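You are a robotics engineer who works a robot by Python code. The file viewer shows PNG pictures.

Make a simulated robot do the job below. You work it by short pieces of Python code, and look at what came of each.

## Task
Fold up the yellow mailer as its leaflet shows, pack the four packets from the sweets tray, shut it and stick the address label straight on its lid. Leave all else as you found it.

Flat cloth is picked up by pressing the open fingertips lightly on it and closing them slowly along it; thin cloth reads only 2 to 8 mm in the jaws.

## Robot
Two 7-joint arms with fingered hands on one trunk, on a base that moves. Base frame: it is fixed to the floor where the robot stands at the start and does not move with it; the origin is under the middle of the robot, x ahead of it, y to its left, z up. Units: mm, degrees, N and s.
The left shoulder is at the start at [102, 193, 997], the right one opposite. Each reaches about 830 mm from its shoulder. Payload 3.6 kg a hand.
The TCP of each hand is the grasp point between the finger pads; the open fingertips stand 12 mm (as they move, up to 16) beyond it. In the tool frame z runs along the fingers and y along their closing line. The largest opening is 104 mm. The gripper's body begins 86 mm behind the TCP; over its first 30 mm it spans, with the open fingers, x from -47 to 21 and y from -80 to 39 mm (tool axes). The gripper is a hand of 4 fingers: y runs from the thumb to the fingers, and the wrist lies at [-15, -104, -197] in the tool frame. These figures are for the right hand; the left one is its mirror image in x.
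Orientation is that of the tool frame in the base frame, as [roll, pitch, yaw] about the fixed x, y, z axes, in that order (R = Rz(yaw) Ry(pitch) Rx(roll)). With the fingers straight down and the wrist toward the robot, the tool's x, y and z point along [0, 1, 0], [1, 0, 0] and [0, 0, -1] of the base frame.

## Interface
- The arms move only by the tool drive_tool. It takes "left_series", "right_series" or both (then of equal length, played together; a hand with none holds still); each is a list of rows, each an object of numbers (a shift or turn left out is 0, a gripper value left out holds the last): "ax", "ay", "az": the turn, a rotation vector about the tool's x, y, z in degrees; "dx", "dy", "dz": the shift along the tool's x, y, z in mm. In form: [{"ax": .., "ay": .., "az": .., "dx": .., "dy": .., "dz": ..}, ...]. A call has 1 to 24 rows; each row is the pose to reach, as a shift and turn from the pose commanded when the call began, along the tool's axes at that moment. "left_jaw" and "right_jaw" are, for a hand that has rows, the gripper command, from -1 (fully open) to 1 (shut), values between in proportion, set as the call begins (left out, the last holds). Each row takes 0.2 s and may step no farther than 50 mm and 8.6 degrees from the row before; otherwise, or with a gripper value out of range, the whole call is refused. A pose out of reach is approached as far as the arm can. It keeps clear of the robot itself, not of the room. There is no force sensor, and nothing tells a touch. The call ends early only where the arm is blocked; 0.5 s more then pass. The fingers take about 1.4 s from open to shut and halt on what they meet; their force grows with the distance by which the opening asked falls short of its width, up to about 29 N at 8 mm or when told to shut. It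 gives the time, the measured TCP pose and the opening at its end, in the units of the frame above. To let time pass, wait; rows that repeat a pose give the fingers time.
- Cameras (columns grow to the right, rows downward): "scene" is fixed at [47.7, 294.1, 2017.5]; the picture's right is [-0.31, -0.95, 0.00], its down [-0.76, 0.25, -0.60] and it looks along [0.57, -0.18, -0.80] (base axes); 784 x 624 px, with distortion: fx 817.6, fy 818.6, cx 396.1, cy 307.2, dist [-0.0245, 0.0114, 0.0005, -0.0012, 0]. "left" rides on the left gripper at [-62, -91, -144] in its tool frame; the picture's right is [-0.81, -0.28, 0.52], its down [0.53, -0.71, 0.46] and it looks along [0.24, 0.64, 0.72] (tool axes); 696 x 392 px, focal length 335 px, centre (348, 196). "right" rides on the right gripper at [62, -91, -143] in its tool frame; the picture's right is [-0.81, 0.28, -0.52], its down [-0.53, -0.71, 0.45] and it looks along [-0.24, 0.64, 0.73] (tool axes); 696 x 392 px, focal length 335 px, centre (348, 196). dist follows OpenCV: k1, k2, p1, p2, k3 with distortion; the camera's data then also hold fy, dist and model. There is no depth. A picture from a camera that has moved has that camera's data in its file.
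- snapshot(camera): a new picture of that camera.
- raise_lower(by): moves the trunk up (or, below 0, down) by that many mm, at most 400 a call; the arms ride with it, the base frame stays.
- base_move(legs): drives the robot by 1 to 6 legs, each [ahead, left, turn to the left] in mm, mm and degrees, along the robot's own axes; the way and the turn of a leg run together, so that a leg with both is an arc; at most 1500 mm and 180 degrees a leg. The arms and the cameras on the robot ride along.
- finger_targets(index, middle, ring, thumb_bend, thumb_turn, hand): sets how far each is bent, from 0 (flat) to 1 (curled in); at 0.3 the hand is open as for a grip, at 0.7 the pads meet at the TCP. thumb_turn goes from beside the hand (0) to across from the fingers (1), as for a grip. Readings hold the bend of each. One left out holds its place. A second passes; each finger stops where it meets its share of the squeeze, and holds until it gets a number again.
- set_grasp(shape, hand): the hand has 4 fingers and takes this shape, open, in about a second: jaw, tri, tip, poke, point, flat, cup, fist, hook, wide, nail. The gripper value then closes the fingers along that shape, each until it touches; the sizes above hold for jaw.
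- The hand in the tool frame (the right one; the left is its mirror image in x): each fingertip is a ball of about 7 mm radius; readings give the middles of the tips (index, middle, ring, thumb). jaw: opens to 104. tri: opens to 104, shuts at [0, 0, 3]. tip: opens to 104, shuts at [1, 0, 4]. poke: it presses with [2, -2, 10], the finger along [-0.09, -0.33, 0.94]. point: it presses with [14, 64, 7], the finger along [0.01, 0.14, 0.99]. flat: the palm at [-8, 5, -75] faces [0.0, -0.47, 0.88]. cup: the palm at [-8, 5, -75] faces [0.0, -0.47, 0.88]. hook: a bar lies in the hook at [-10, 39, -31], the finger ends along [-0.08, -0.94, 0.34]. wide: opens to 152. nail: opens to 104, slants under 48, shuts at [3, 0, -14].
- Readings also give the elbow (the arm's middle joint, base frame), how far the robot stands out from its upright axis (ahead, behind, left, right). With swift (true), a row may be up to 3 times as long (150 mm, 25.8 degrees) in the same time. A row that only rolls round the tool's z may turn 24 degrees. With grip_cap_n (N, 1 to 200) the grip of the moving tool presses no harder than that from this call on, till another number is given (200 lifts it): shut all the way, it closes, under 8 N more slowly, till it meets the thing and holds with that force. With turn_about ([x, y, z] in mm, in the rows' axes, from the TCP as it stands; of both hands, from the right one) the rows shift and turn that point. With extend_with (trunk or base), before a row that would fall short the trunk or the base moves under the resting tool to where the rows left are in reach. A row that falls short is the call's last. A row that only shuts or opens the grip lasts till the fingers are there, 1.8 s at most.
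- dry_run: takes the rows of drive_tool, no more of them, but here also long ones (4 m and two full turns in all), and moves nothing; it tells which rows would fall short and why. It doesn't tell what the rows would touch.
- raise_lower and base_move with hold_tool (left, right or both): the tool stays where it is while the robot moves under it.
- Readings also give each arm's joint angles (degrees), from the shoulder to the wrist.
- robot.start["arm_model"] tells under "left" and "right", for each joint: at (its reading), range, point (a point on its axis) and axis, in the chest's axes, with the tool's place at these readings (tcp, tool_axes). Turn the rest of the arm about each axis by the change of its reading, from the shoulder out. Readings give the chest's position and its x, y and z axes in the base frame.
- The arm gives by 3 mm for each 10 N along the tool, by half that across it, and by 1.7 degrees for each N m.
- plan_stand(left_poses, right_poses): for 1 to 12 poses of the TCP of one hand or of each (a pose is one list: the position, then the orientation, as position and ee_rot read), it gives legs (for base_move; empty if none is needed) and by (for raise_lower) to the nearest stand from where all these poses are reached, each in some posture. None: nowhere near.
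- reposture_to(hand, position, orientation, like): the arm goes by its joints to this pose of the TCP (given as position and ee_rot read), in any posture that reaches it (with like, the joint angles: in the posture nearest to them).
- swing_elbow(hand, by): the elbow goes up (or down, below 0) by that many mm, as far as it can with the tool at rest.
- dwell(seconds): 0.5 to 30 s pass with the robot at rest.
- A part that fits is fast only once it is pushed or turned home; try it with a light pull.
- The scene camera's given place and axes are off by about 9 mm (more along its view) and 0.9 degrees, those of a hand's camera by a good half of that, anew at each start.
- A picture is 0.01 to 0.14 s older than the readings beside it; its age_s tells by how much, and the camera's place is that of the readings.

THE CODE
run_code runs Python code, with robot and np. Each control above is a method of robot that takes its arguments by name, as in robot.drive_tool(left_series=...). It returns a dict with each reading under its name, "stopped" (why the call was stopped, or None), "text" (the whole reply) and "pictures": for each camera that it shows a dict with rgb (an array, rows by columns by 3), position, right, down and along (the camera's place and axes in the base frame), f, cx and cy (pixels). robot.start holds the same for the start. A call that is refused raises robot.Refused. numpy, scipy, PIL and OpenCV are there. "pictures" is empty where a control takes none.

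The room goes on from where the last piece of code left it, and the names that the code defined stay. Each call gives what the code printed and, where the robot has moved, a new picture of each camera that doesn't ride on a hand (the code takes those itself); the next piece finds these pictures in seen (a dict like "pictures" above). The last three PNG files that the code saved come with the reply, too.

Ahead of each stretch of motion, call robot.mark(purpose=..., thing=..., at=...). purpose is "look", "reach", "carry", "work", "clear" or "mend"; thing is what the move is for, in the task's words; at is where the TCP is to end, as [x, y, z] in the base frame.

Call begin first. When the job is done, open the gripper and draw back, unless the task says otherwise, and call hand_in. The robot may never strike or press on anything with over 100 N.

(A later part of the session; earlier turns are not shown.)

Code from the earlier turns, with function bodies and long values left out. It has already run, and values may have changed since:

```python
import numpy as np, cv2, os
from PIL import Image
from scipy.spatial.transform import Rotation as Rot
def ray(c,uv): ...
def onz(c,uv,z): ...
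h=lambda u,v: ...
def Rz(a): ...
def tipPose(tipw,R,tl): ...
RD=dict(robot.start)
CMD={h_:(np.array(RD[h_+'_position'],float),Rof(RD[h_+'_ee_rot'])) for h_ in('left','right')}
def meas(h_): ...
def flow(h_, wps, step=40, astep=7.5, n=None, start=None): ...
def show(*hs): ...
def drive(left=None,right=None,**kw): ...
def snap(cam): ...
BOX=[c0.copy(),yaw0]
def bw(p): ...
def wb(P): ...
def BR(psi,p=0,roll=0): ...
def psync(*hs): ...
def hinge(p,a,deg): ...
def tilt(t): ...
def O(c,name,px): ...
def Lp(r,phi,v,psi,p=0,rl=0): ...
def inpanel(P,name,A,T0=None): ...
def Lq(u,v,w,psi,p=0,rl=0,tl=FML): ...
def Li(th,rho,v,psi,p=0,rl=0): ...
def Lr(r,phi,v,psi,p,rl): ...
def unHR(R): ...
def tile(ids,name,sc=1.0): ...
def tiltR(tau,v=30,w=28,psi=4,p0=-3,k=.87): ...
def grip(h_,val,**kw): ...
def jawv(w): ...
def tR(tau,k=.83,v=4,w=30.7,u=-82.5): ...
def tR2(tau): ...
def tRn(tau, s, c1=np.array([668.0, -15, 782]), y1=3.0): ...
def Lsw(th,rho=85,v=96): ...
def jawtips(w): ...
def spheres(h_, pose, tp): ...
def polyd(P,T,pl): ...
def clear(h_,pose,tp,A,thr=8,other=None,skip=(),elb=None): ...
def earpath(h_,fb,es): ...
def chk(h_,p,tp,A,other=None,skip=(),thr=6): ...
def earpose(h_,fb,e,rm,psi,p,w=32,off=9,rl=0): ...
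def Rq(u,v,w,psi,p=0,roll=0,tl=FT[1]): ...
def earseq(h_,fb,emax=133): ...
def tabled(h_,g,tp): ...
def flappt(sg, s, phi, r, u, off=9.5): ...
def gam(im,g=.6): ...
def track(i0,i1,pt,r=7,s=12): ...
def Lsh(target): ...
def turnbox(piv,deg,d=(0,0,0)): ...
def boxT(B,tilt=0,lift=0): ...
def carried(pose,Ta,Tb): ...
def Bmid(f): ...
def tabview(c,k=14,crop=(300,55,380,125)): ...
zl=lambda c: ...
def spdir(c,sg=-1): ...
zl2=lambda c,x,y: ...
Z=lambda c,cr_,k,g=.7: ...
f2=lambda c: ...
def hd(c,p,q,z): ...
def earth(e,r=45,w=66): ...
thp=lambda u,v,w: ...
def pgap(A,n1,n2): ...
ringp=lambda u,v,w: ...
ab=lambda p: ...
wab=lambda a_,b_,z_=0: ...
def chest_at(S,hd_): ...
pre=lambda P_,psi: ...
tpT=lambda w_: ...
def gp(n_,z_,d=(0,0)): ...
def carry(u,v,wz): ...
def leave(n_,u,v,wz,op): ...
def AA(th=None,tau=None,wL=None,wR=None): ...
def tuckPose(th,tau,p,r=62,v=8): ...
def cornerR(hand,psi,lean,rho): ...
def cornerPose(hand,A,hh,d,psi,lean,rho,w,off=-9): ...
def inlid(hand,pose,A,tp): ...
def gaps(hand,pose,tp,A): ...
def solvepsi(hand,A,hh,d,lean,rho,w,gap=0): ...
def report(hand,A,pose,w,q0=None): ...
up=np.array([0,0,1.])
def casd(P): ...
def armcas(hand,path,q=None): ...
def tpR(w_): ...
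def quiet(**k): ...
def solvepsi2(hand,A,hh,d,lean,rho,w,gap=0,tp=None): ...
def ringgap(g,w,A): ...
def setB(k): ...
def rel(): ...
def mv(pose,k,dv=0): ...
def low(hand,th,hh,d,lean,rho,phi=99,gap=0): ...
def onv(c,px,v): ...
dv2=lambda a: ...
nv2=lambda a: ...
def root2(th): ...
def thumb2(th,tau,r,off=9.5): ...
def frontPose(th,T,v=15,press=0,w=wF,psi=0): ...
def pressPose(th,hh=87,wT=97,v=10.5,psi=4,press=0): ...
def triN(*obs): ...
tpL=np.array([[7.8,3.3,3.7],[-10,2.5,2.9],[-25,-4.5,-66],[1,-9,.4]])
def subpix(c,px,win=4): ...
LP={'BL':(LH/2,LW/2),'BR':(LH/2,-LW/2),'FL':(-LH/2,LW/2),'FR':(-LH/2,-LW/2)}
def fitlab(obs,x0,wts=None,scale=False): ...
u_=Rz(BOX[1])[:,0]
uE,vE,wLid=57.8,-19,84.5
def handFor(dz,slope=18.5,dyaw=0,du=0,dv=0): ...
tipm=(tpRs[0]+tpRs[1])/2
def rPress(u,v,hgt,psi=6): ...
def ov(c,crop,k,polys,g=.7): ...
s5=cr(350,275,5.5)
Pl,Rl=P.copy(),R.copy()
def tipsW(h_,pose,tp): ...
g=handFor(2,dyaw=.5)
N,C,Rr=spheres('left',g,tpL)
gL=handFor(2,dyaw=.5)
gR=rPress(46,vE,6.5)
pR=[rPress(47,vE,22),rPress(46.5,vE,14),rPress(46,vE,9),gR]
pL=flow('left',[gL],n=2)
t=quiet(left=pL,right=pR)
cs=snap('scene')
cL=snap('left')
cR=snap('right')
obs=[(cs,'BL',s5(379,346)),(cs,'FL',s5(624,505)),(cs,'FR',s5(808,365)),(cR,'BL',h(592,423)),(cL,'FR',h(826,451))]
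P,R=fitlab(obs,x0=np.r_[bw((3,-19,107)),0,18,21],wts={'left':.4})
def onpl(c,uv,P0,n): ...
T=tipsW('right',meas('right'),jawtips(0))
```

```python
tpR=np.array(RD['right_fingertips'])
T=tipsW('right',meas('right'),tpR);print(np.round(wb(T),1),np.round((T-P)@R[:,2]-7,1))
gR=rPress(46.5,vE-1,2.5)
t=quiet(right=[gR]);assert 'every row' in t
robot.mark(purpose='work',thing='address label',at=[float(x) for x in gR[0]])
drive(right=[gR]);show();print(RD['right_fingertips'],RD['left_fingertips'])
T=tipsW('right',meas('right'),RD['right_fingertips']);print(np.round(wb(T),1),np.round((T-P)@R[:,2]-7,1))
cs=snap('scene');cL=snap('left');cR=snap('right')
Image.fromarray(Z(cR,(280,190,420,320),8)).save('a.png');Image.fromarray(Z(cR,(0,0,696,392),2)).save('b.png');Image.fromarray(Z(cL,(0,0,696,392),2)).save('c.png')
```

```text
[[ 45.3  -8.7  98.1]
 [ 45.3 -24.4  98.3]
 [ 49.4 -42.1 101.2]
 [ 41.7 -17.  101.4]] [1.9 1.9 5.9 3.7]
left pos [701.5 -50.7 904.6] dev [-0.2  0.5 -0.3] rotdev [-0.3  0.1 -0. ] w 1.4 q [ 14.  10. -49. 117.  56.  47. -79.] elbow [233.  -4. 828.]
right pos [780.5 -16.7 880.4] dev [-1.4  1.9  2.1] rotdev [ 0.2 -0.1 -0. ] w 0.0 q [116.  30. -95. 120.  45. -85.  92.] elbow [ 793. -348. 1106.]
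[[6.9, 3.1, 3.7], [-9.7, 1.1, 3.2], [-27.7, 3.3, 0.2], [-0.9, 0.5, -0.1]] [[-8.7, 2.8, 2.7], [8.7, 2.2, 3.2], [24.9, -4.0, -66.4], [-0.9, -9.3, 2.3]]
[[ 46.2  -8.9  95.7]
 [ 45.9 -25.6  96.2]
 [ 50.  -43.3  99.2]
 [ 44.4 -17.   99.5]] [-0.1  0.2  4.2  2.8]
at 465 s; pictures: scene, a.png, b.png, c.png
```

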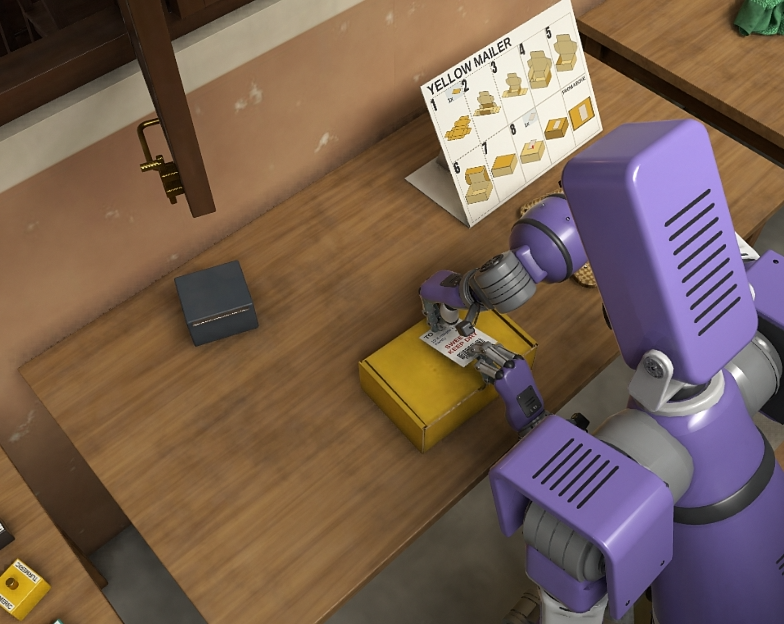

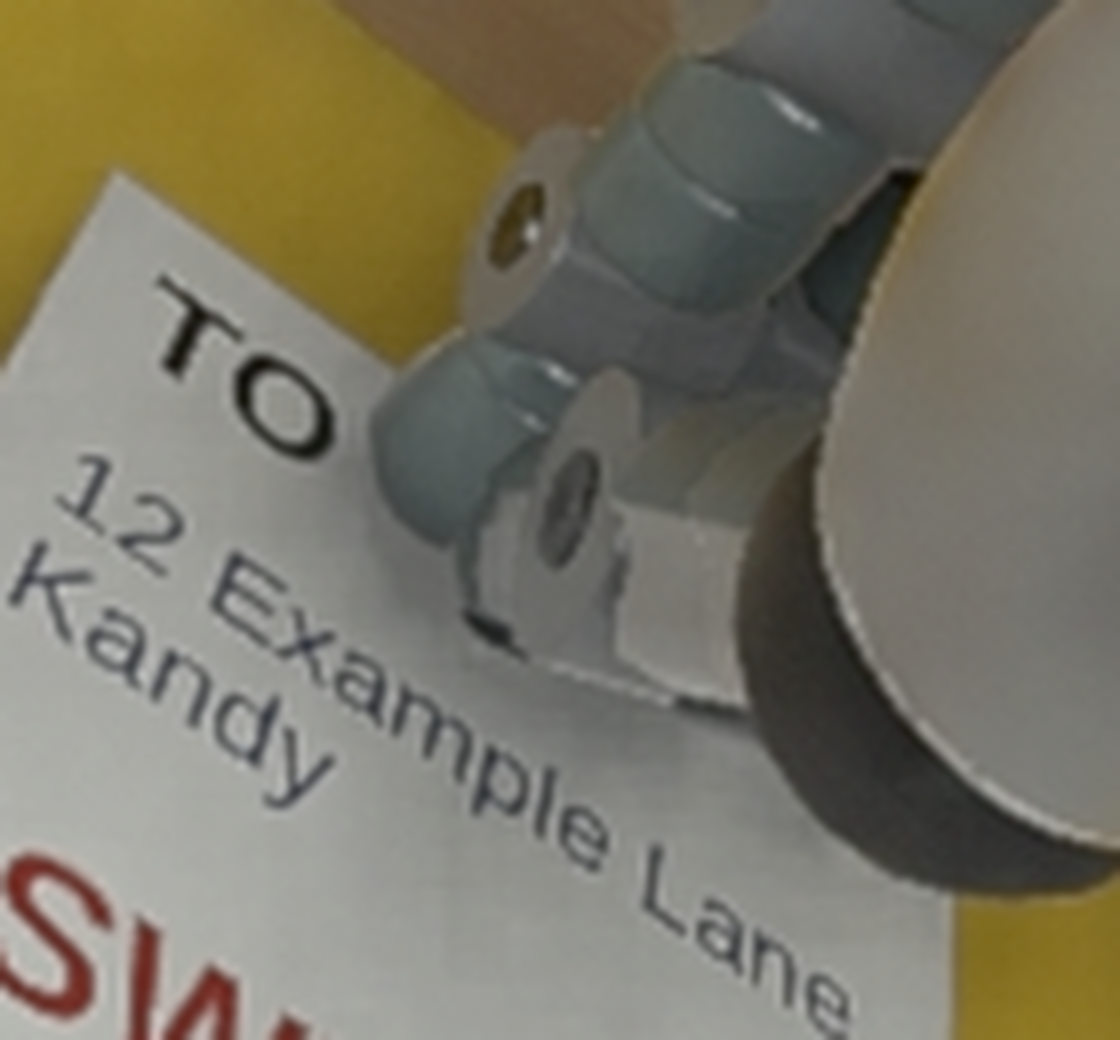

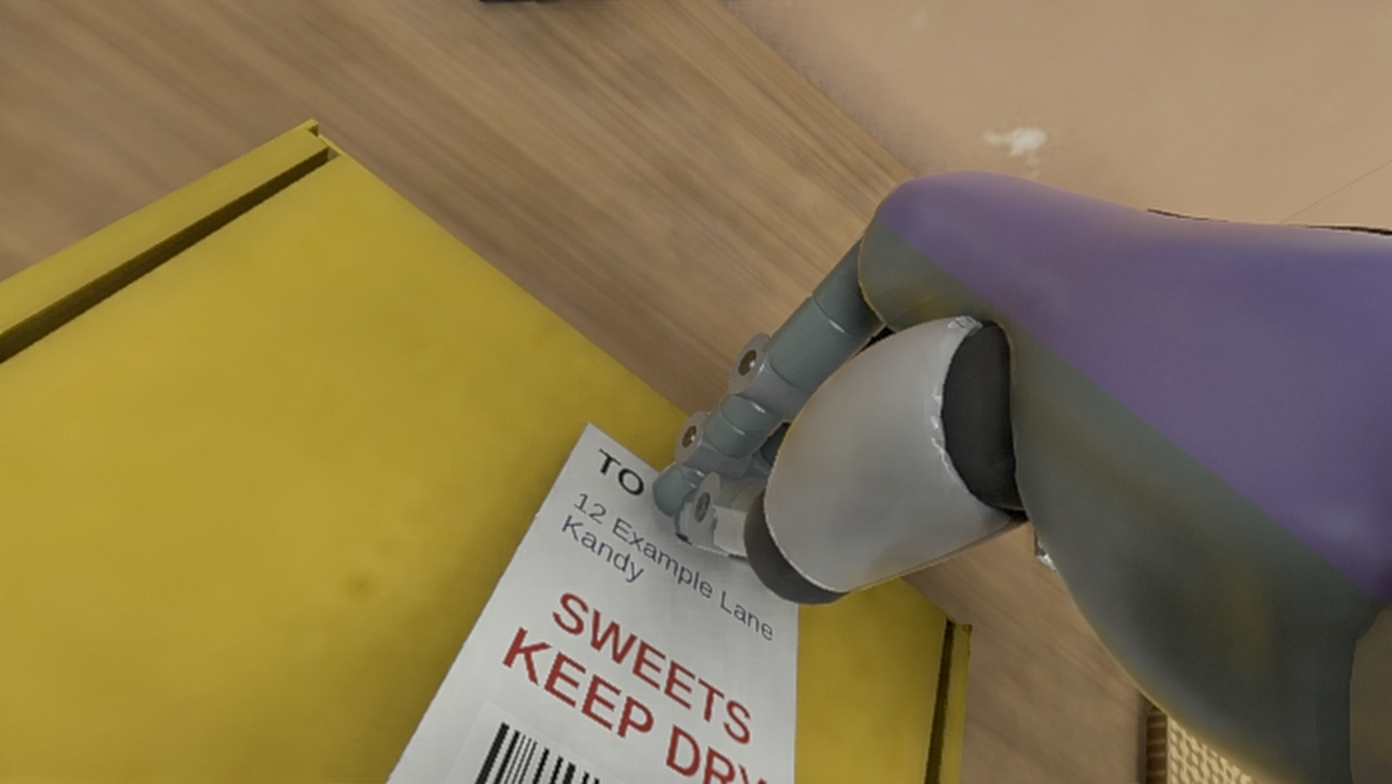

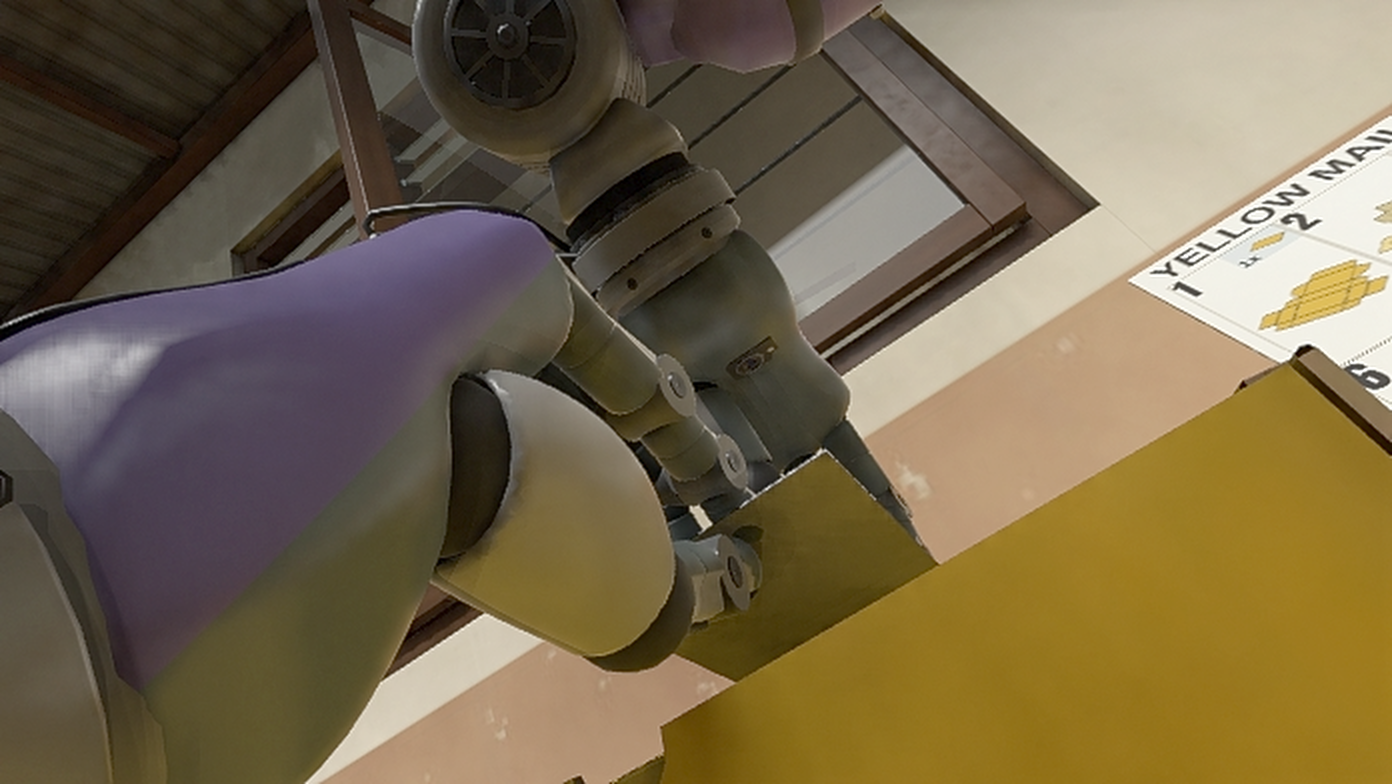

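```python
g=CMD['left']
ds=[(0,3),(3,4),(8,4),(14,4),(21,4),(30,5),(42,7),(50,9)]
pL=[(g[0]-u_*a+up*b,g[1]) if not callable(u_) else None for a,b in ds]
print(u_,up, np.round(Rz(BOX[1])[:,0],3))
U=Rz(BOX[1])[:,0]
pL=[(g[0]-U*a+np.array([0,0,b]),g[1]) for a,b in ds]
pR=[rPress(46.5,vE-1,x) for x in(2.3,2,1.5,.7,-.5,-1.5,-1.5,-1.5)]
t=quiet(left=pL,right=pR);print(t[:100]);assert 'every row' in t
robot.mark(purpose='clear',thing='address label',at=[float(x) for x in pL[-1][0]])
drive(left=pL,right=pR,left_jaw=jawv(11));show();print(RD['right_fingertips'],RD['left_fingertips'])
T=tipsW('right',meas('right'),RD['right_fingertips']);print(np.round(wb(T),1))
cs=snap('scene');cL=snap('left');cR=snap('right')
Image.fromarray(Z(cs,(350,275,550,435),5.5)).save('a.png');Image.fromarray(Z(cR,(0,0,696,392),2)).save('b.png');Image.fromarray(Z(cL,(0,0,696,392),2)).save('c.png')
```

```text
[0.9 0.4 0. ] [0. 0. 1.] [0.9 0.4 0. ]
every row is in reach
left fingertips at the last pose, as now bent (base frame): [[661.0, -76.0, 91
left pos [654.7 -70.8 912. ] dev [-0.4 -1.5 -1.9] rotdev [-0.2  0.1 -0. ] w 11.4 q [  8.  14. -54. 123.  52.  51. -81.] elbow [196.  -0. 836.]
right pos [780.4 -16.9 877.8] dev [-1.5  1.7  3.5] rotdev [ 0.2 -0.1  0.1] w 0.0 q [117.  30. -97. 120.  46. -85.  92.] elbow [ 793. -353. 1108.]
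[[5.9, 2.8, 4.1], [-9.7, 1.1, 3.2], [-27.7, 3.3, 0.2], [-1.0, -0.1, 0.9]] [[-7.4, 12.3, 4.7], [9.0, 11.7, 4.1], [24.6, -7.1, -55.3], [-0.4, -13.5, 2.9]]
[[ 45.8 -10.1  92.7]
 [ 45.8 -25.8  93.6]
 [ 49.9 -43.5  96.6]
 [ 43.7 -17.3  95.9]]
at 467 s; pictures: scene, a.png, b.png, c.png
```

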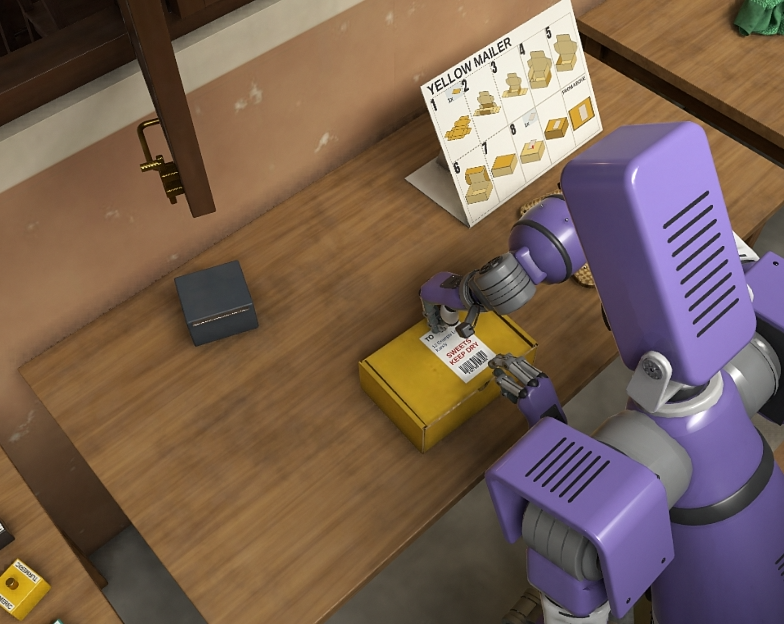

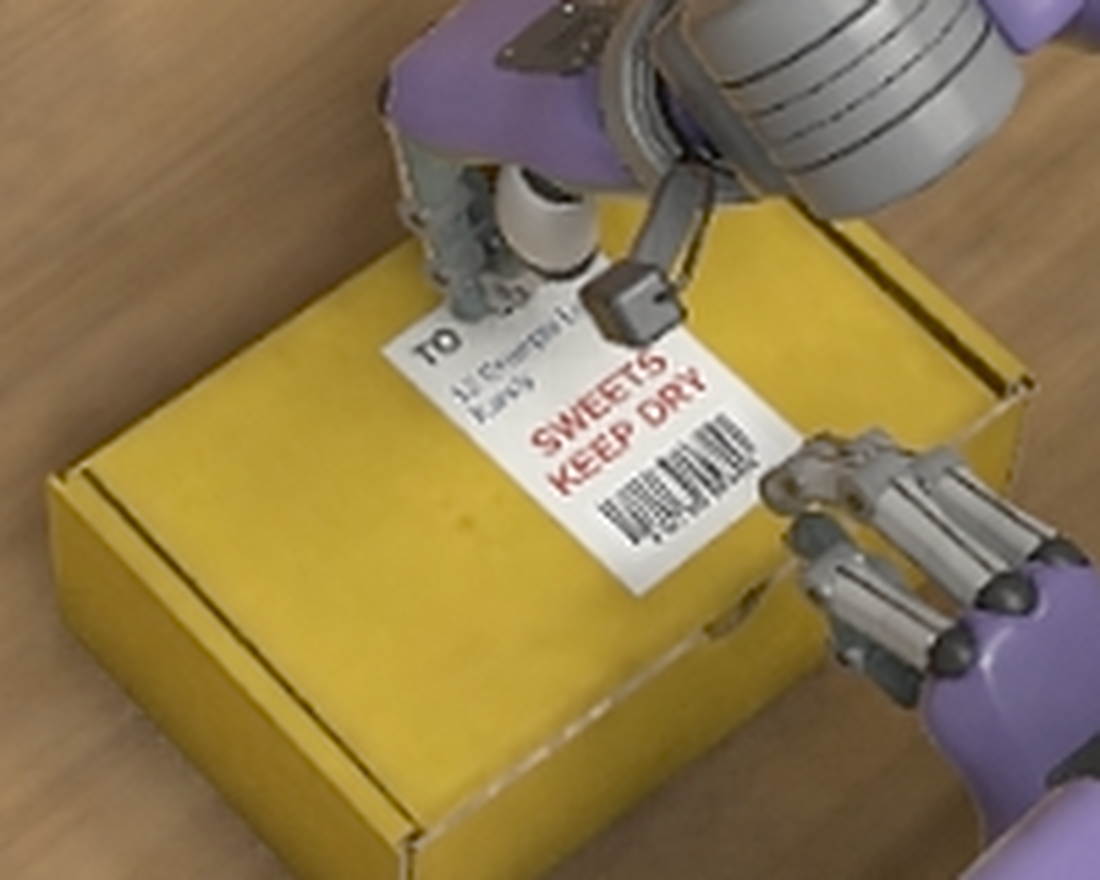

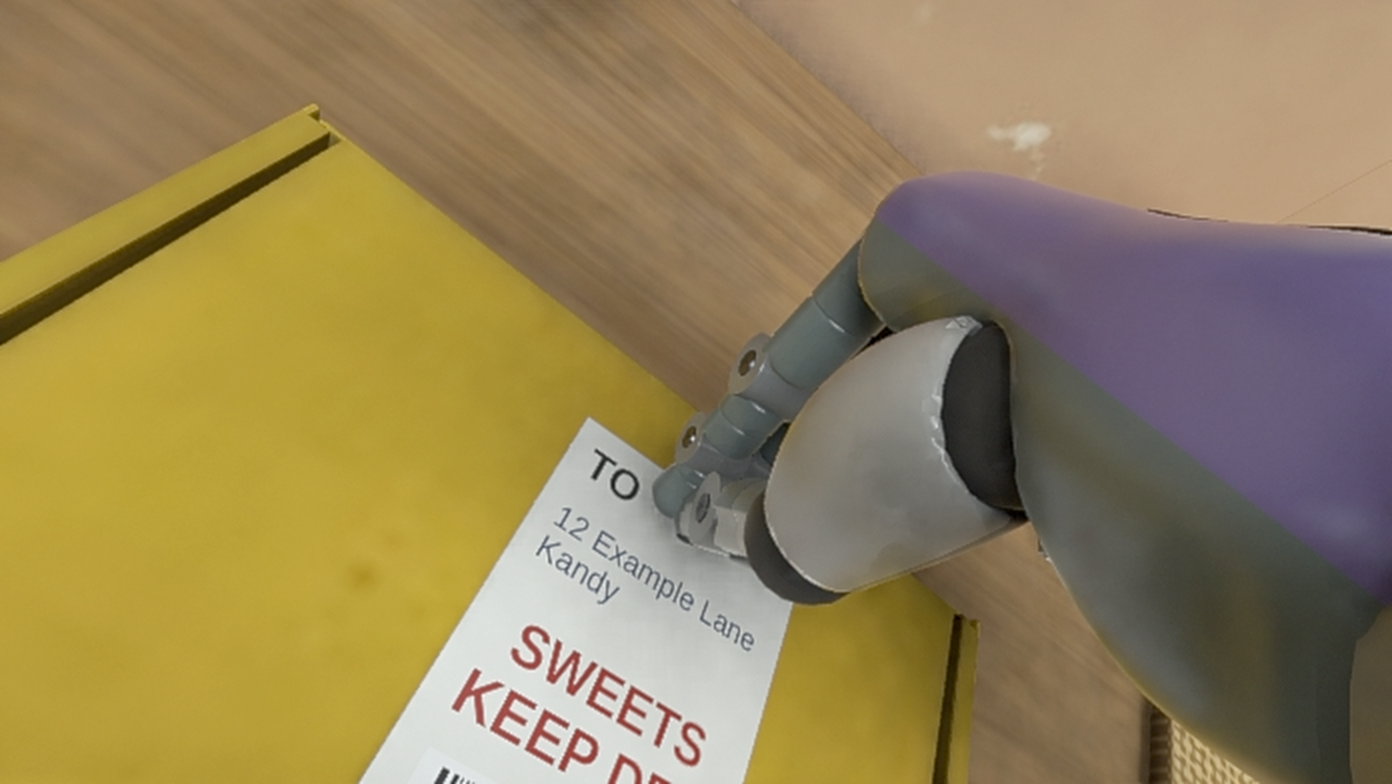

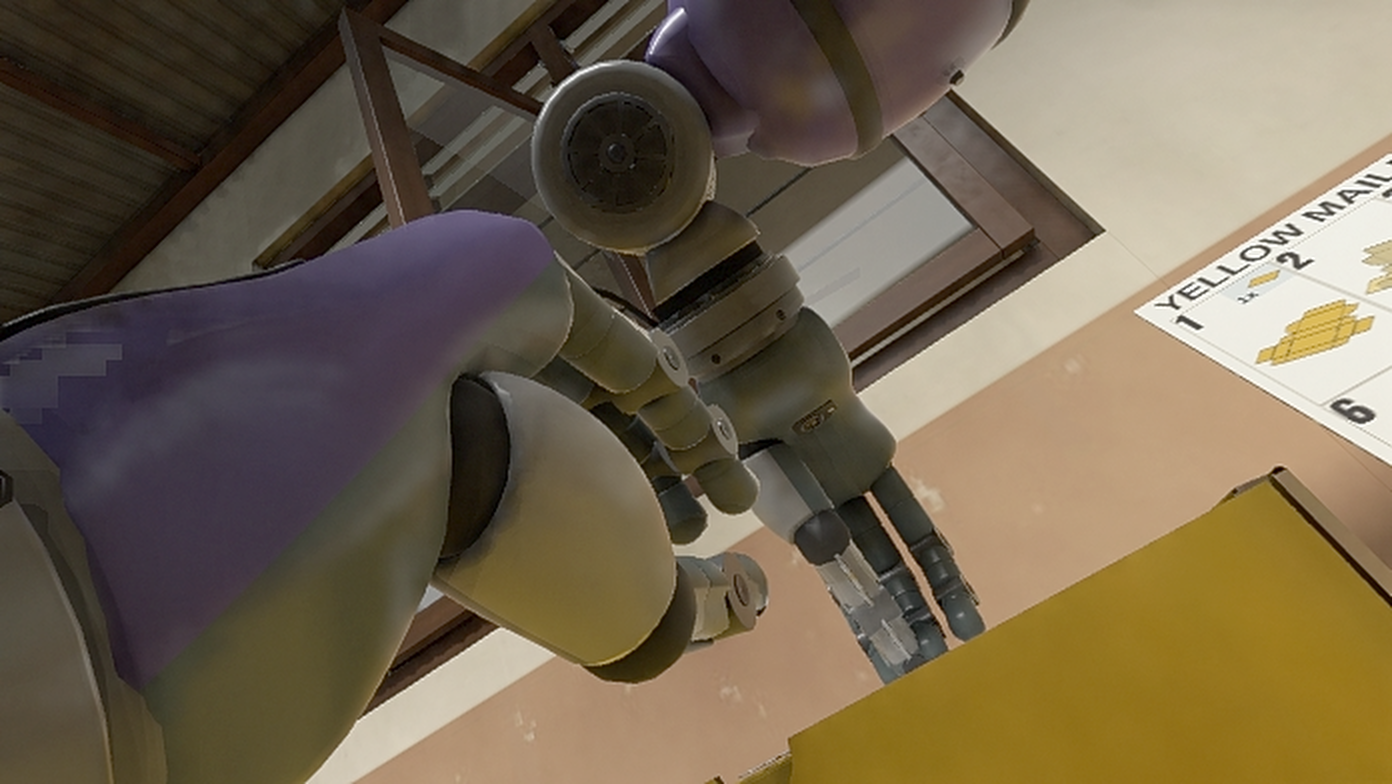

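```python
zl=781+wLid+.5
S=[wb(onz(cs,s5(*p),zl)) for p in((381,349),(638,596),(806,440))];print(np.round(S,1))
B=[wb(onz(cs,s5(*p),zl)) for p in((48,477),(404,851),(1036,383))];print(np.round(B,1))
an=lambda a,b:np.degrees(np.arctan2(*(a-b)[[1,0]]))
print('left edges',an(S[0],S[1]),an(B[0],B[1]),'front',an(S[1],S[2]),an(B[1],B[2]))
Q=[wb(onz(cR,h(*p),zl)) for p in((587,417),(360,783),(792,603),(746,783))];print(np.round(Q,1),an(Q[0],Q[1]),an(Q[2],Q[3]))
Q=[wb(onz(cR,h(*p),zl)) for p in((313,104),(978,620),(0,262))];print(np.round(Q,1),an(Q[0],Q[1]),an(Q[0],Q[2]))
Image.fromarray(Z(cs,(410,0,620,230),5,1.)).save('a.png')
```

```text
[[ 53.6  20.7  85. ]
 [-61.3  19.   85. ]
 [-53.1 -56.7  85. ]]
[[  81.9  127.5   85. ]
 [ -81.1  126.4   85. ]
 [ -82.7 -124.8   85. ]]
left edges 0.8500809478077027 0.38289524012933474 front 96.1436438067659 89.6422762146242
[[ 54.3  20.   85. ]
 [-37.1  17.   85. ]
 [ 45.1 -55.8  85. ]
 [ -1.7 -57.8  85. ]] 1.927458433441126 2.4378330029049775
[[  82.7  126.2   85. ]
 [  82.6 -125.8   85. ]
 [   3.6  126.3   85. ]] 89.98140087781859 -0.047309160477850117
at 467 s; pictures: a.png
```

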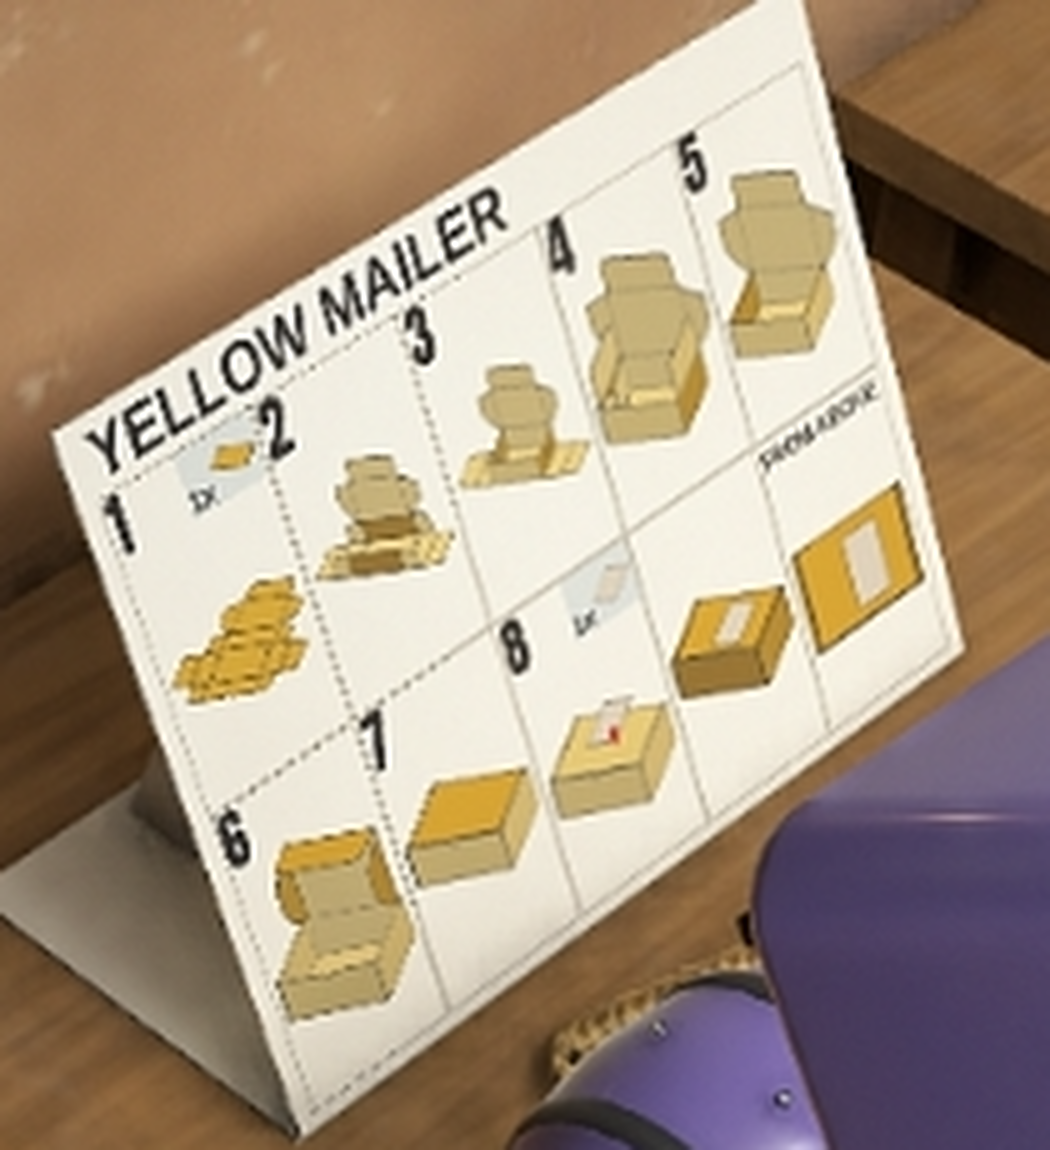

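```python
from scipy.ndimage import map_coordinates
def edgefit(c,a,b,z,feat,half=4,n=25):
    a,b=np.array(a,float),np.array(b,float);d=(b-a)/np.linalg.norm(b-a);nr=np.array([-d[1],d[0]])
    F=feat(c['rgb'].astype(float));out=[]
    for t in np.linspace(0,1,n):
        p=a+(b-a)*t;s=np.arange(-half,half+.01,.1)
        pr=np.mean([map_coordinates(F,[(p[1]+nr[1]*s+d[1]*k),(p[0]+nr[0]*s+d[0]*k)],order=1,mode='nearest') for k in(-1,0,1)],0)
        g=np.abs(np.gradient(pr));g=np.where(g>.5*g.max(),g,0);s0=(g*s).sum()/g.sum()
        out.append(wb(onz(c,p+nr*s0,z))[:2])
    out=np.array(out);m=out.mean(0);V=np.linalg.svd(out-m)[2];a_=np.degrees(np.arctan2(V[0,1],V[0,0]));a_=(a_+45)%90-45
    return round(a_,2),np.round(m,1),round(float(np.std((out-m)@V[1])),2)
blue=lambda I:I[...,2];yel=lambda I:(I[...,1]-I[...,2])
print('scene label left',edgefit(cs,s5(395,362),s5(625,583),zl,blue,2.5))
print('scene label front',edgefit(cs,s5(650,588),s5(750,510),zl,blue,2.5))
print('scene label right',edgefit(cs,s5(700,335),s5(795,428),zl,blue,2.5))
print('scene box back',edgefit(cs,s5(90,455),s5(400,248),zl,yel,2.5))
print('cR label left',edgefit(cR,h(580,428),h(368,770),zl,blue))
print('cR label right',edgefit(cR,h(790,612),h(749,772),zl,blue))
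print('cR label far',edgefit(cR,h(593,421),h(650,460),zl,blue))
print('cR box back',edgefit(cR,h(350,142),h(670,392),zl,yel))
print('cR box left',edgefit(cR,h(290,114),h(10,257),zl,yel))
```

```text
scene label left (np.float64(1.15), array([-4.8, 20.2]), 0.08)
scene label front (np.float64(1.56), array([-60.6,  -6.1]), 0.06)
scene label right (np.float64(1.05), array([-26.6, -56.2]), 0.06)
scene box back (np.float64(-0.06), array([79.4, 53. ]), 0.13)
cR label left (np.float64(1.73), array([ 2.4, 18.4]), 0.03)
cR label right (np.float64(1.11), array([ 20.4, -56.5]), 0.02)
cR label far (np.float64(1.43), array([55.1,  8.8]), 0.03)
cR box back (np.float64(-0.16), array([80.4, 60.3]), 0.04)
cR box left (np.float64(0.07), array([ 36.6, 126.2]), 0.06)
at 467 s; pictures: none, as the robot has not moved
```

```python
V=Rz(BOX[1])[:,1];g=CMD['left']
def Lp(a,b,c,pit,yw=0): return (g[0]+U*a+V*b+np.array([0,0,c]),Rz(yw)@Rot.from_rotvec(V*np.radians(pit)).as_matrix()@g[1])
for cand in [(-10,170,60,0,0),(-10,170,60,20,0),(-10,170,70,30,-10),(0,200,80,35,-10)]:
    pL=flow('left',[Lp(-10,30,18,cand[3]*.2),Lp(*cand)],step=30)
    print(cand,len(pL),quiet(left=pL)[:160].replace('\n',' | '))
for u in(-3,-48):
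    for hg in(8,-6):
        p=flow('right',[rPress(u,-18,hg)]);print(u,hg,quiet(right=p)[:200].replace('\n',' | '))
```

```text
(-10, 170, 60, 0, 0) 7 left hand would fall short: row 6, 7 (row 6: joint 4 at its end (1 is at the shoulder); short by 10.0 mm and 0.0 degrees; the last pose is in reach with the tru
(-10, 170, 60, 20, 0) 7 left hand would fall short: row 4, 5, 6, 7 (row 4: joint 4 at its end (1 is at the shoulder); short by 22.0 mm and 2.0 degrees; the last pose is in reach with t
(-10, 170, 70, 30, -10) 7 left hand would fall short: row 3, 4, 5, 6, 7 (row 3: joint 4 at its end (1 is at the shoulder); short by 11.0 mm and 2.0 degrees; the last pose is in reach wit
(0, 200, 80, 35, -10) 8 left hand would fall short: row 3, 4, 5, 6, 7, 8 (row 3: joint 4 at its end (1 is at the shoulder); short by 14.0 mm and 3.0 degrees; the last pose is in reach 
-3 8 every row is in reach | right fingertips at the last pose, as now bent (base frame): [[733.0, -27.0, 881.0], [739.0, -42.0, 882.0], [748.0, -56.0, 885.0], [734.0, -34.0, 884.0]]
-3 -6 every row is in reach | right fingertips at the last pose, as now bent (base frame): [[733.0, -27.0, 867.0], [739.0, -42.0, 868.0], [748.0, -56.0, 871.0], [734.0, -34.0, 870.0]]
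-48 8 every row is in reach | right fingertips at the last pose, as now bent (base frame): [[691.0, -43.0, 881.0], [697.0, -58.0, 882.0], [706.0, -72.0, 885.0], [692.0, -50.0, 884.0]]
-48 -6 every row is in reach | right fingertips at the last pose, as now bent (base frame): [[691.0, -43.0, 867.0], [697.0, -58.0, 868.0], [706.0, -72.0, 871.0], [692.0, -50.0, 870.0]]
at 467 s; pictures: scene
```

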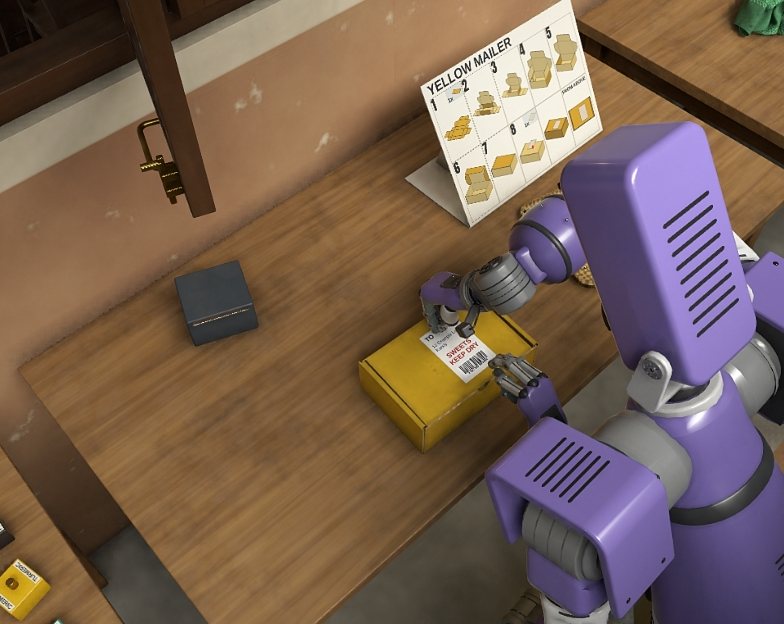

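```python
for mid,cand in [((-3,40,14,0,5),(15,220,40,0,20)),((0,40,14,0,4),(30,230,45,0,15)),((0,40,14,0,6),(10,240,40,0,28))]:
    pL=flow('left',[Lp(*mid),Lp(*cand)],step=32)
    print(cand,len(pL),quiet(left=pL)[:200].replace('\n',' | '))
    for p in pL:
        N,C,Rr=spheres('left',p,jawtips(104));Cb=wb(C)
        d=np.linalg.norm(np.maximum(np.abs(Cb-[0,0,42.5])-[82,127,42.5],0),axis=1)-Rr
        N2,C2,R2=spheres('left',p,jawtips(11));Cb2=wb(C2)
        d2=np.linalg.norm(np.maximum(np.abs(Cb2-[0,0,42.5])-[82,127,42.5],0),axis=1)-R2
        print('   ',np.round(wb(p[0])),'open',N[d.argmin()],round(d.min()),'narrow',N2[d2.argmin()],round(d2.min()),'low',round((Cb[:,2]-Rr).min()))
```

```text
(15, 220, 40, 0, 20) 8 every row is in reach | left fingertips at the last pose, as now bent (base frame): [[599.0, 138.0, 964.0], [587.0, 151.0, 964.0], [531.0, 119.0, 958.0], [589.0, 141.0, 940.0]]
    [-95.   7. 143.] open thumb 15 narrow thumb 39 low 24
    [-95.  33. 150.] open thumb 16 narrow thumb 46 low 31
    [-94.  60. 156.] open thumb 18 narrow thumb 51 low 37
    [-93.  88. 161.] open thumb 19 narrow thumb 56 low 42
    [-91. 115. 166.] open thumb 21 narrow thumb 60 low 47
    [-87. 143. 170.] open thumb 26 narrow thumb 64 low 51
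    [-83. 172. 172.] open thumb 46 narrow thenar 71 low 53
    [-77. 200. 173.] open thumb 68 narrow thenar 81 low 54
(30, 230, 45, 0, 15) 8 every row is in reach | left fingertips at the last pose, as now bent (base frame): [[609.0, 152.0, 969.0], [599.0, 166.0, 969.0], [540.0, 139.0, 963.0], [599.0, 156.0, 945.0]]
    [-93.   8. 143.] open thumb 13 narrow thumb 39 low 24
    [-91.  36. 151.] open thumb 12 narrow thumb 46 low 32
    [-88.  65. 157.] open thumb 13 narrow thumb 51 low 39
    [-85.  93. 164.] open thumb 16 narrow thumb 56 low 45
    [-81. 122. 169.] open thumb 19 narrow thumb 60 low 50
    [-76. 151. 173.] open thumb 31 narrow thenar 65 low 55
    [-70. 181. 176.] open thumb 54 narrow thenar 74 low 58
    [-62. 210. 178.] open thenar 76 narrow thenar 89 low 59
(10, 240, 40, 0, 28) 8 every row is in reach | left fingertips at the last pose, as now bent (base frame): [[587.0, 157.0, 964.0], [574.0, 167.0, 964.0], [522.0, 128.0, 958.0], [577.0, 158.0, 940.0]]
    [-92.   9. 144.] open thumb 13 narrow thumb 39 low 25
    [-92.  38. 151.] open thumb 13 narrow thumb 46 low 32
    [-91.  68. 157.] open thumb 15 narrow thumb 51 low 38
    [-90.  98. 162.] open thumb 18 narrow thumb 56 low 43
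    [-88. 128. 166.] open thumb 20 narrow thumb 60 low 47
    [-87. 158. 170.] open thumb 34 narrow thumb 66 low 51
    [-85. 189. 172.] open thumb 59 narrow thenar 76 low 53
    [-82. 220. 173.] open thenar 80 narrow cam 87 low 54
at 467 s; pictures: scene
```

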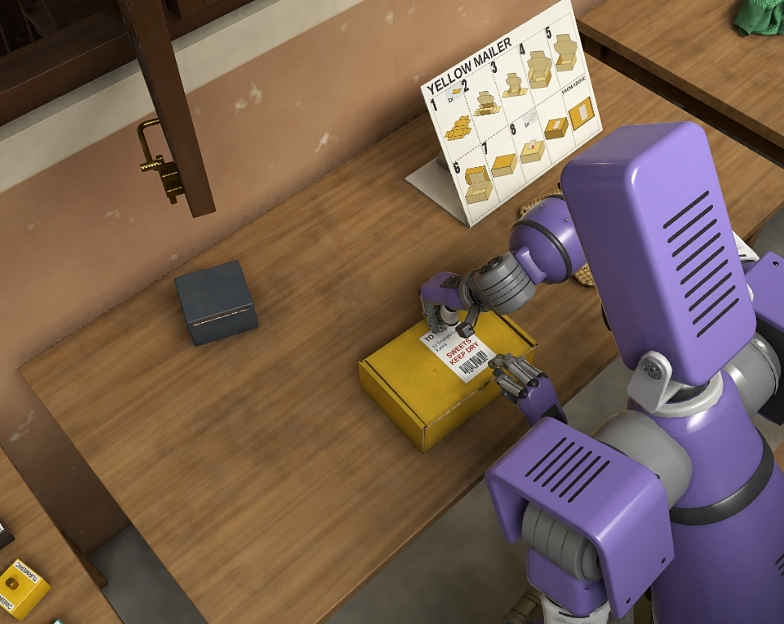

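```python
pL=flow('left',[Lp(0,40,16,0,6),Lp(12,285,50,0,32)],step=32)
pR=[rPress(46.5,-20,-4.5),rPress(46.5,-20,-4.5),rPress(46.5,-20,-4.5),rPress(46,-20,5),rPress(24,-19.5,10),rPress(0,-19.5,7),rPress(-2,-19.5,0),rPress(-2,-19.5,-6),rPress(-2,-19.5,-6.5),rPress(-2,-19.5,-6.5)]
t=quiet(left=pL,right=pR);print(len(pL),t[:100]);assert 'every row' in t
robot.mark(purpose='work',thing='address label',at=[float(x) for x in pR[-1][0]])
drive(left=pL,right=pR,left_jaw=-1.,grip_cap_n=200);show();print(RD['right_fingertips'])
T=tipsW('right',meas('right'),RD['right_fingertips']);print(np.round(wb(T),1))
cs=snap('scene');cL=snap('left');cR=snap('right')
Image.fromarray(Z(cs,(350,275,550,435),5.5)).save('a.png');Image.fromarray(Z(cR,(0,0,696,392),2)).save('b.png');Image.fromarray(Z(cL,(0,0,696,392),2)).save('c.png')
```

```text
10 every row is in reach
left fingertips at the last pose, as now bent (base frame): [[573.0, 200.0, 97
left pos [560.1 198.5 965.4] dev [-3.1 -2.2  1.5] rotdev [-0.2 -0.2 -0. ] w 97.9 q [ -3.  27. -18. 142.  77.  60. -89.] elbow [137.  61. 879.]
right pos [735.8 -33.8 877. ] dev [-0.7  1.8  7.7] rotdev [ 0.4 -0.4  0.2] w 0.0 q [116.  30. -98. 129.  43. -91. 100.] elbow [ 794. -347. 1103.]
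[[6.0, 1.5, 3.4], [-9.7, 1.1, 3.2], [-27.7, 3.3, 0.2], [-1.0, 0.1, 0.2]]
[[ -3.2  -9.8  92.6]
 [ -1.9 -25.4  92.8]
 [  2.2 -43.1  95.7]
 [ -3.8 -16.9  95.8]]
at 470 s; pictures: scene, a.png, b.png, c.png
```

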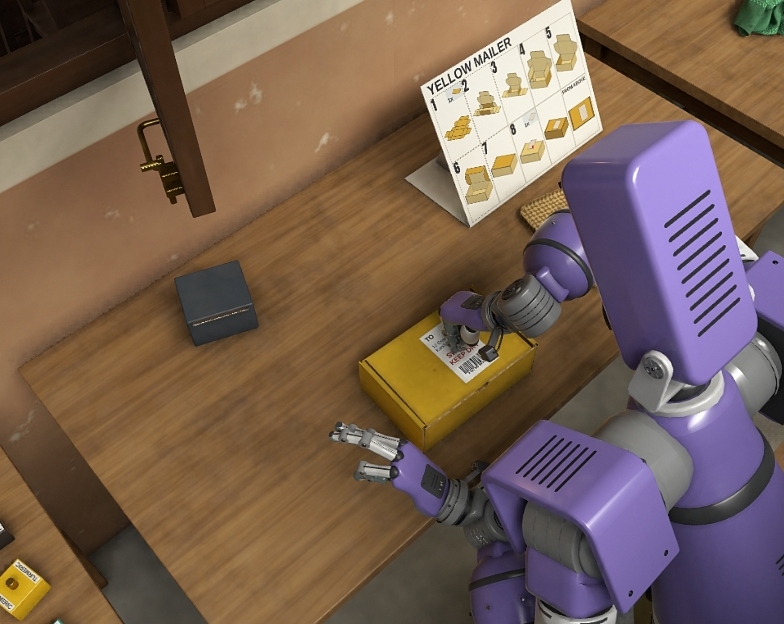

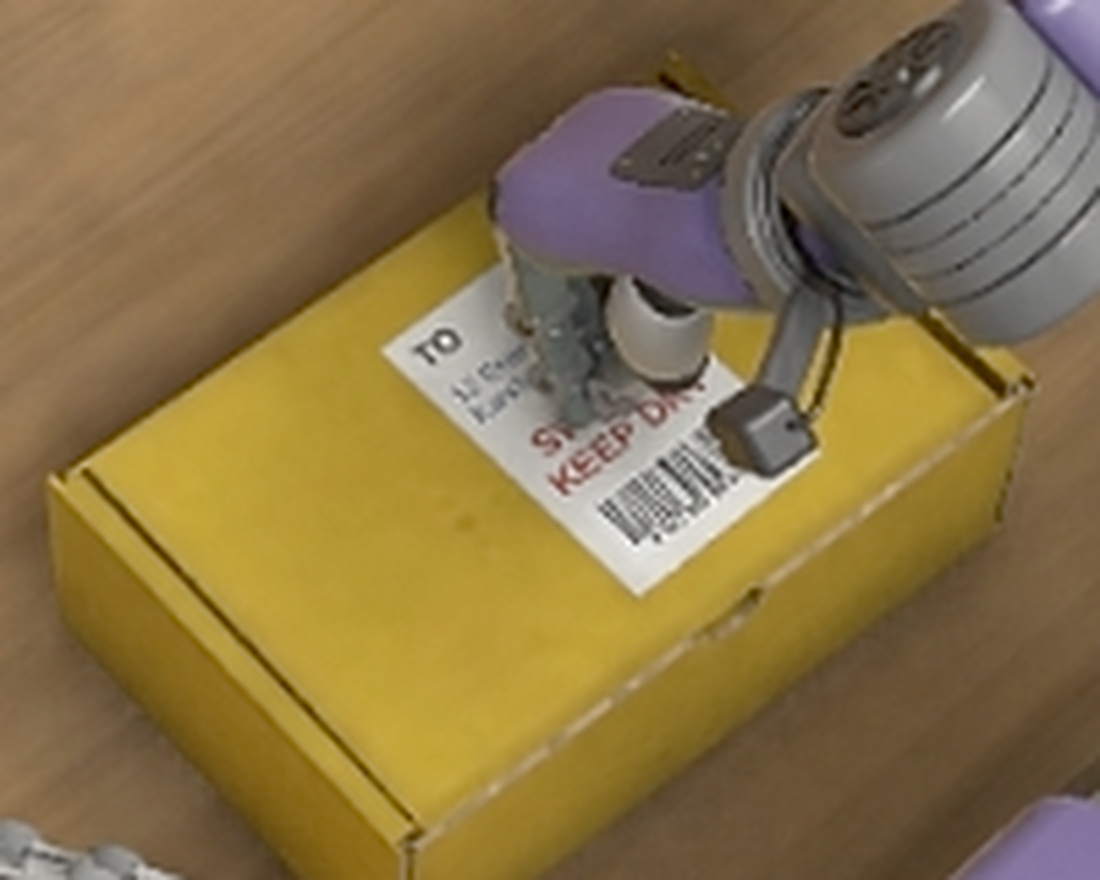

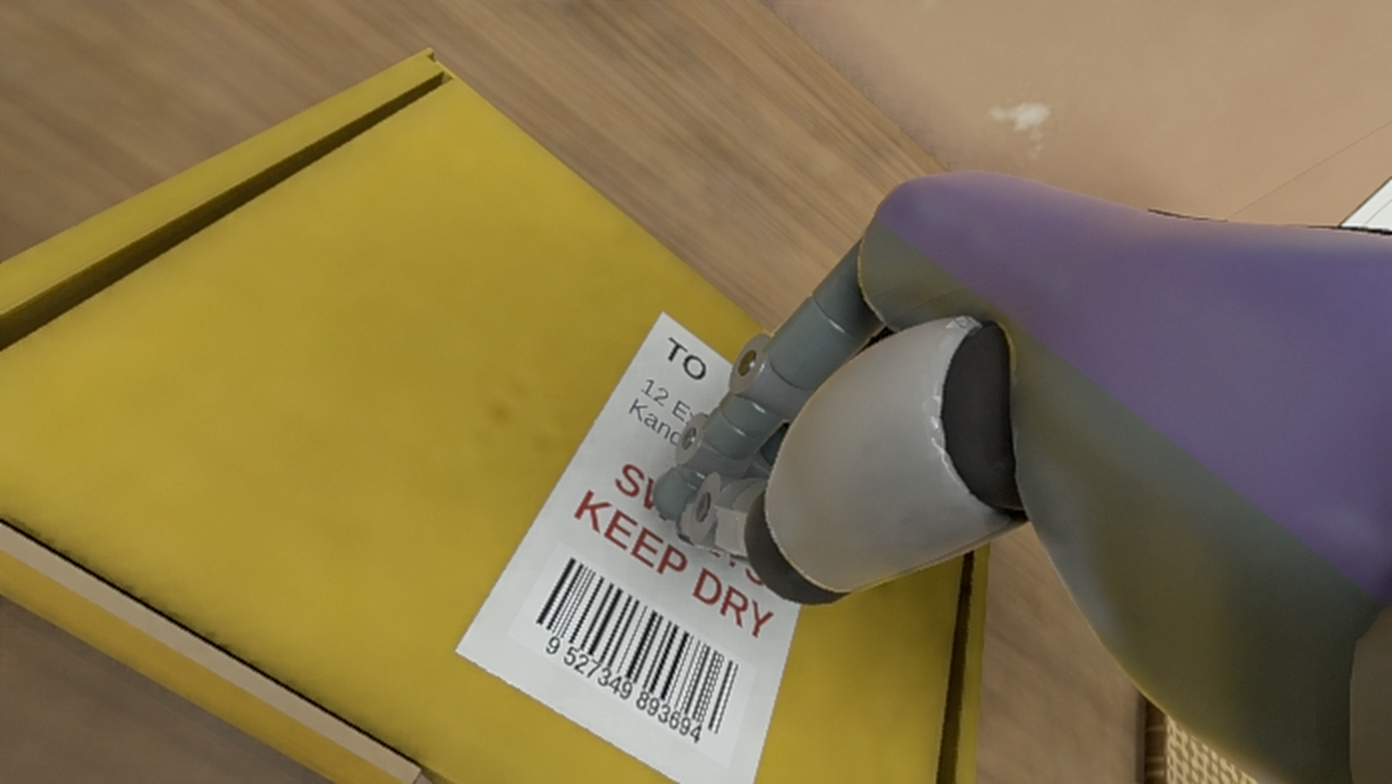

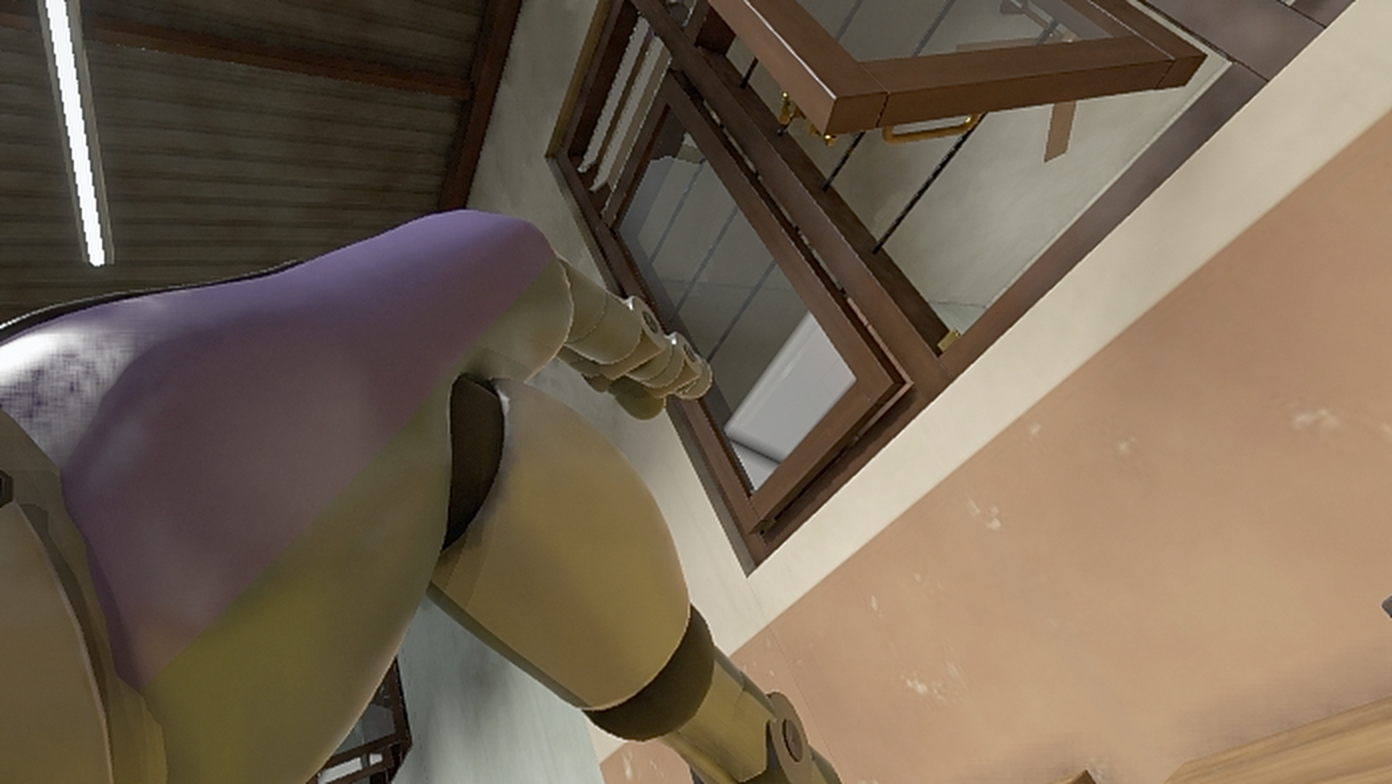

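```python
Rn=BR(6,3)
def nP(hg,u=-58): return tipPose(bw((u,-20.5,wLid+7+hg)),Rn,(0,0,3.6))
p0=[rPress(-4,-19.5,6),rPress(-26,-20,12)]
p1=[nP(10,-54),nP(3),nP(-4),nP(-6),nP(-6),nP(-6),nP(-2.5)]
t=quiet(right=p0+p1);print(t[:200]);assert 'every row' in t
print(np.round(wb(tipsW('right',nP(0),[(6.5,12.3,4.5),(-10,11.7,4.1),(-28,13,.3),(0,-13.5,2.9)])),1))
robot.mark(purpose='work',thing='address label',at=[float(x) for x in p1[-1][0]])
drive(right=p0)
drive(right=p1,right_jaw=jawv(11));show('right');print(RD['right_fingertips'])
T=tipsW('right',meas('right'),RD['right_fingertips']);print(np.round(wb(T),1))
cs=snap('scene');cR=snap('right');cR0=cR;cs0=cs
Image.fromarray(Z(cs,(350,275,550,435),5.5)).save('a.png');Image.fromarray(Z(cR,(0,0,696,392),2)).save('b.png')
```

```text
every row is in reach
right fingertips at the last pose, as now bent (base frame): [[685.0, -50.0, 871.0], [691.0, -65.0, 872.0], [700.0, -79.0, 875.0], [686.0, -57.0, 875.0]]
[[-46.4 -12.7  91.2]
 [-45.3 -29.2  91.6]
 [-42.3 -47.   95.5]
 [-71.4 -21.9  91.5]]
right pos [684.4 -56.1 874.8] dev [-2.6  1.6  1.2] rotdev [-0.   0.   0.1] w 13.0 q [ 115.   26. -100.  140.   40. -101.  110.] elbow [ 793. -329. 1091.]
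[[5.9, 11.6, 4.0], [-10.6, 13.6, 4.2], [-27.5, 12.5, -1.0], [0.1, -13.7, 2.7]]
[[-48.9 -11.   90.4]
 [-45.2 -27.2  90.3]
 [-44.7 -44.1  95.5]
 [-73.5 -19.4  90.4]]
at 476 s; pictures: scene, a.png, b.png
```

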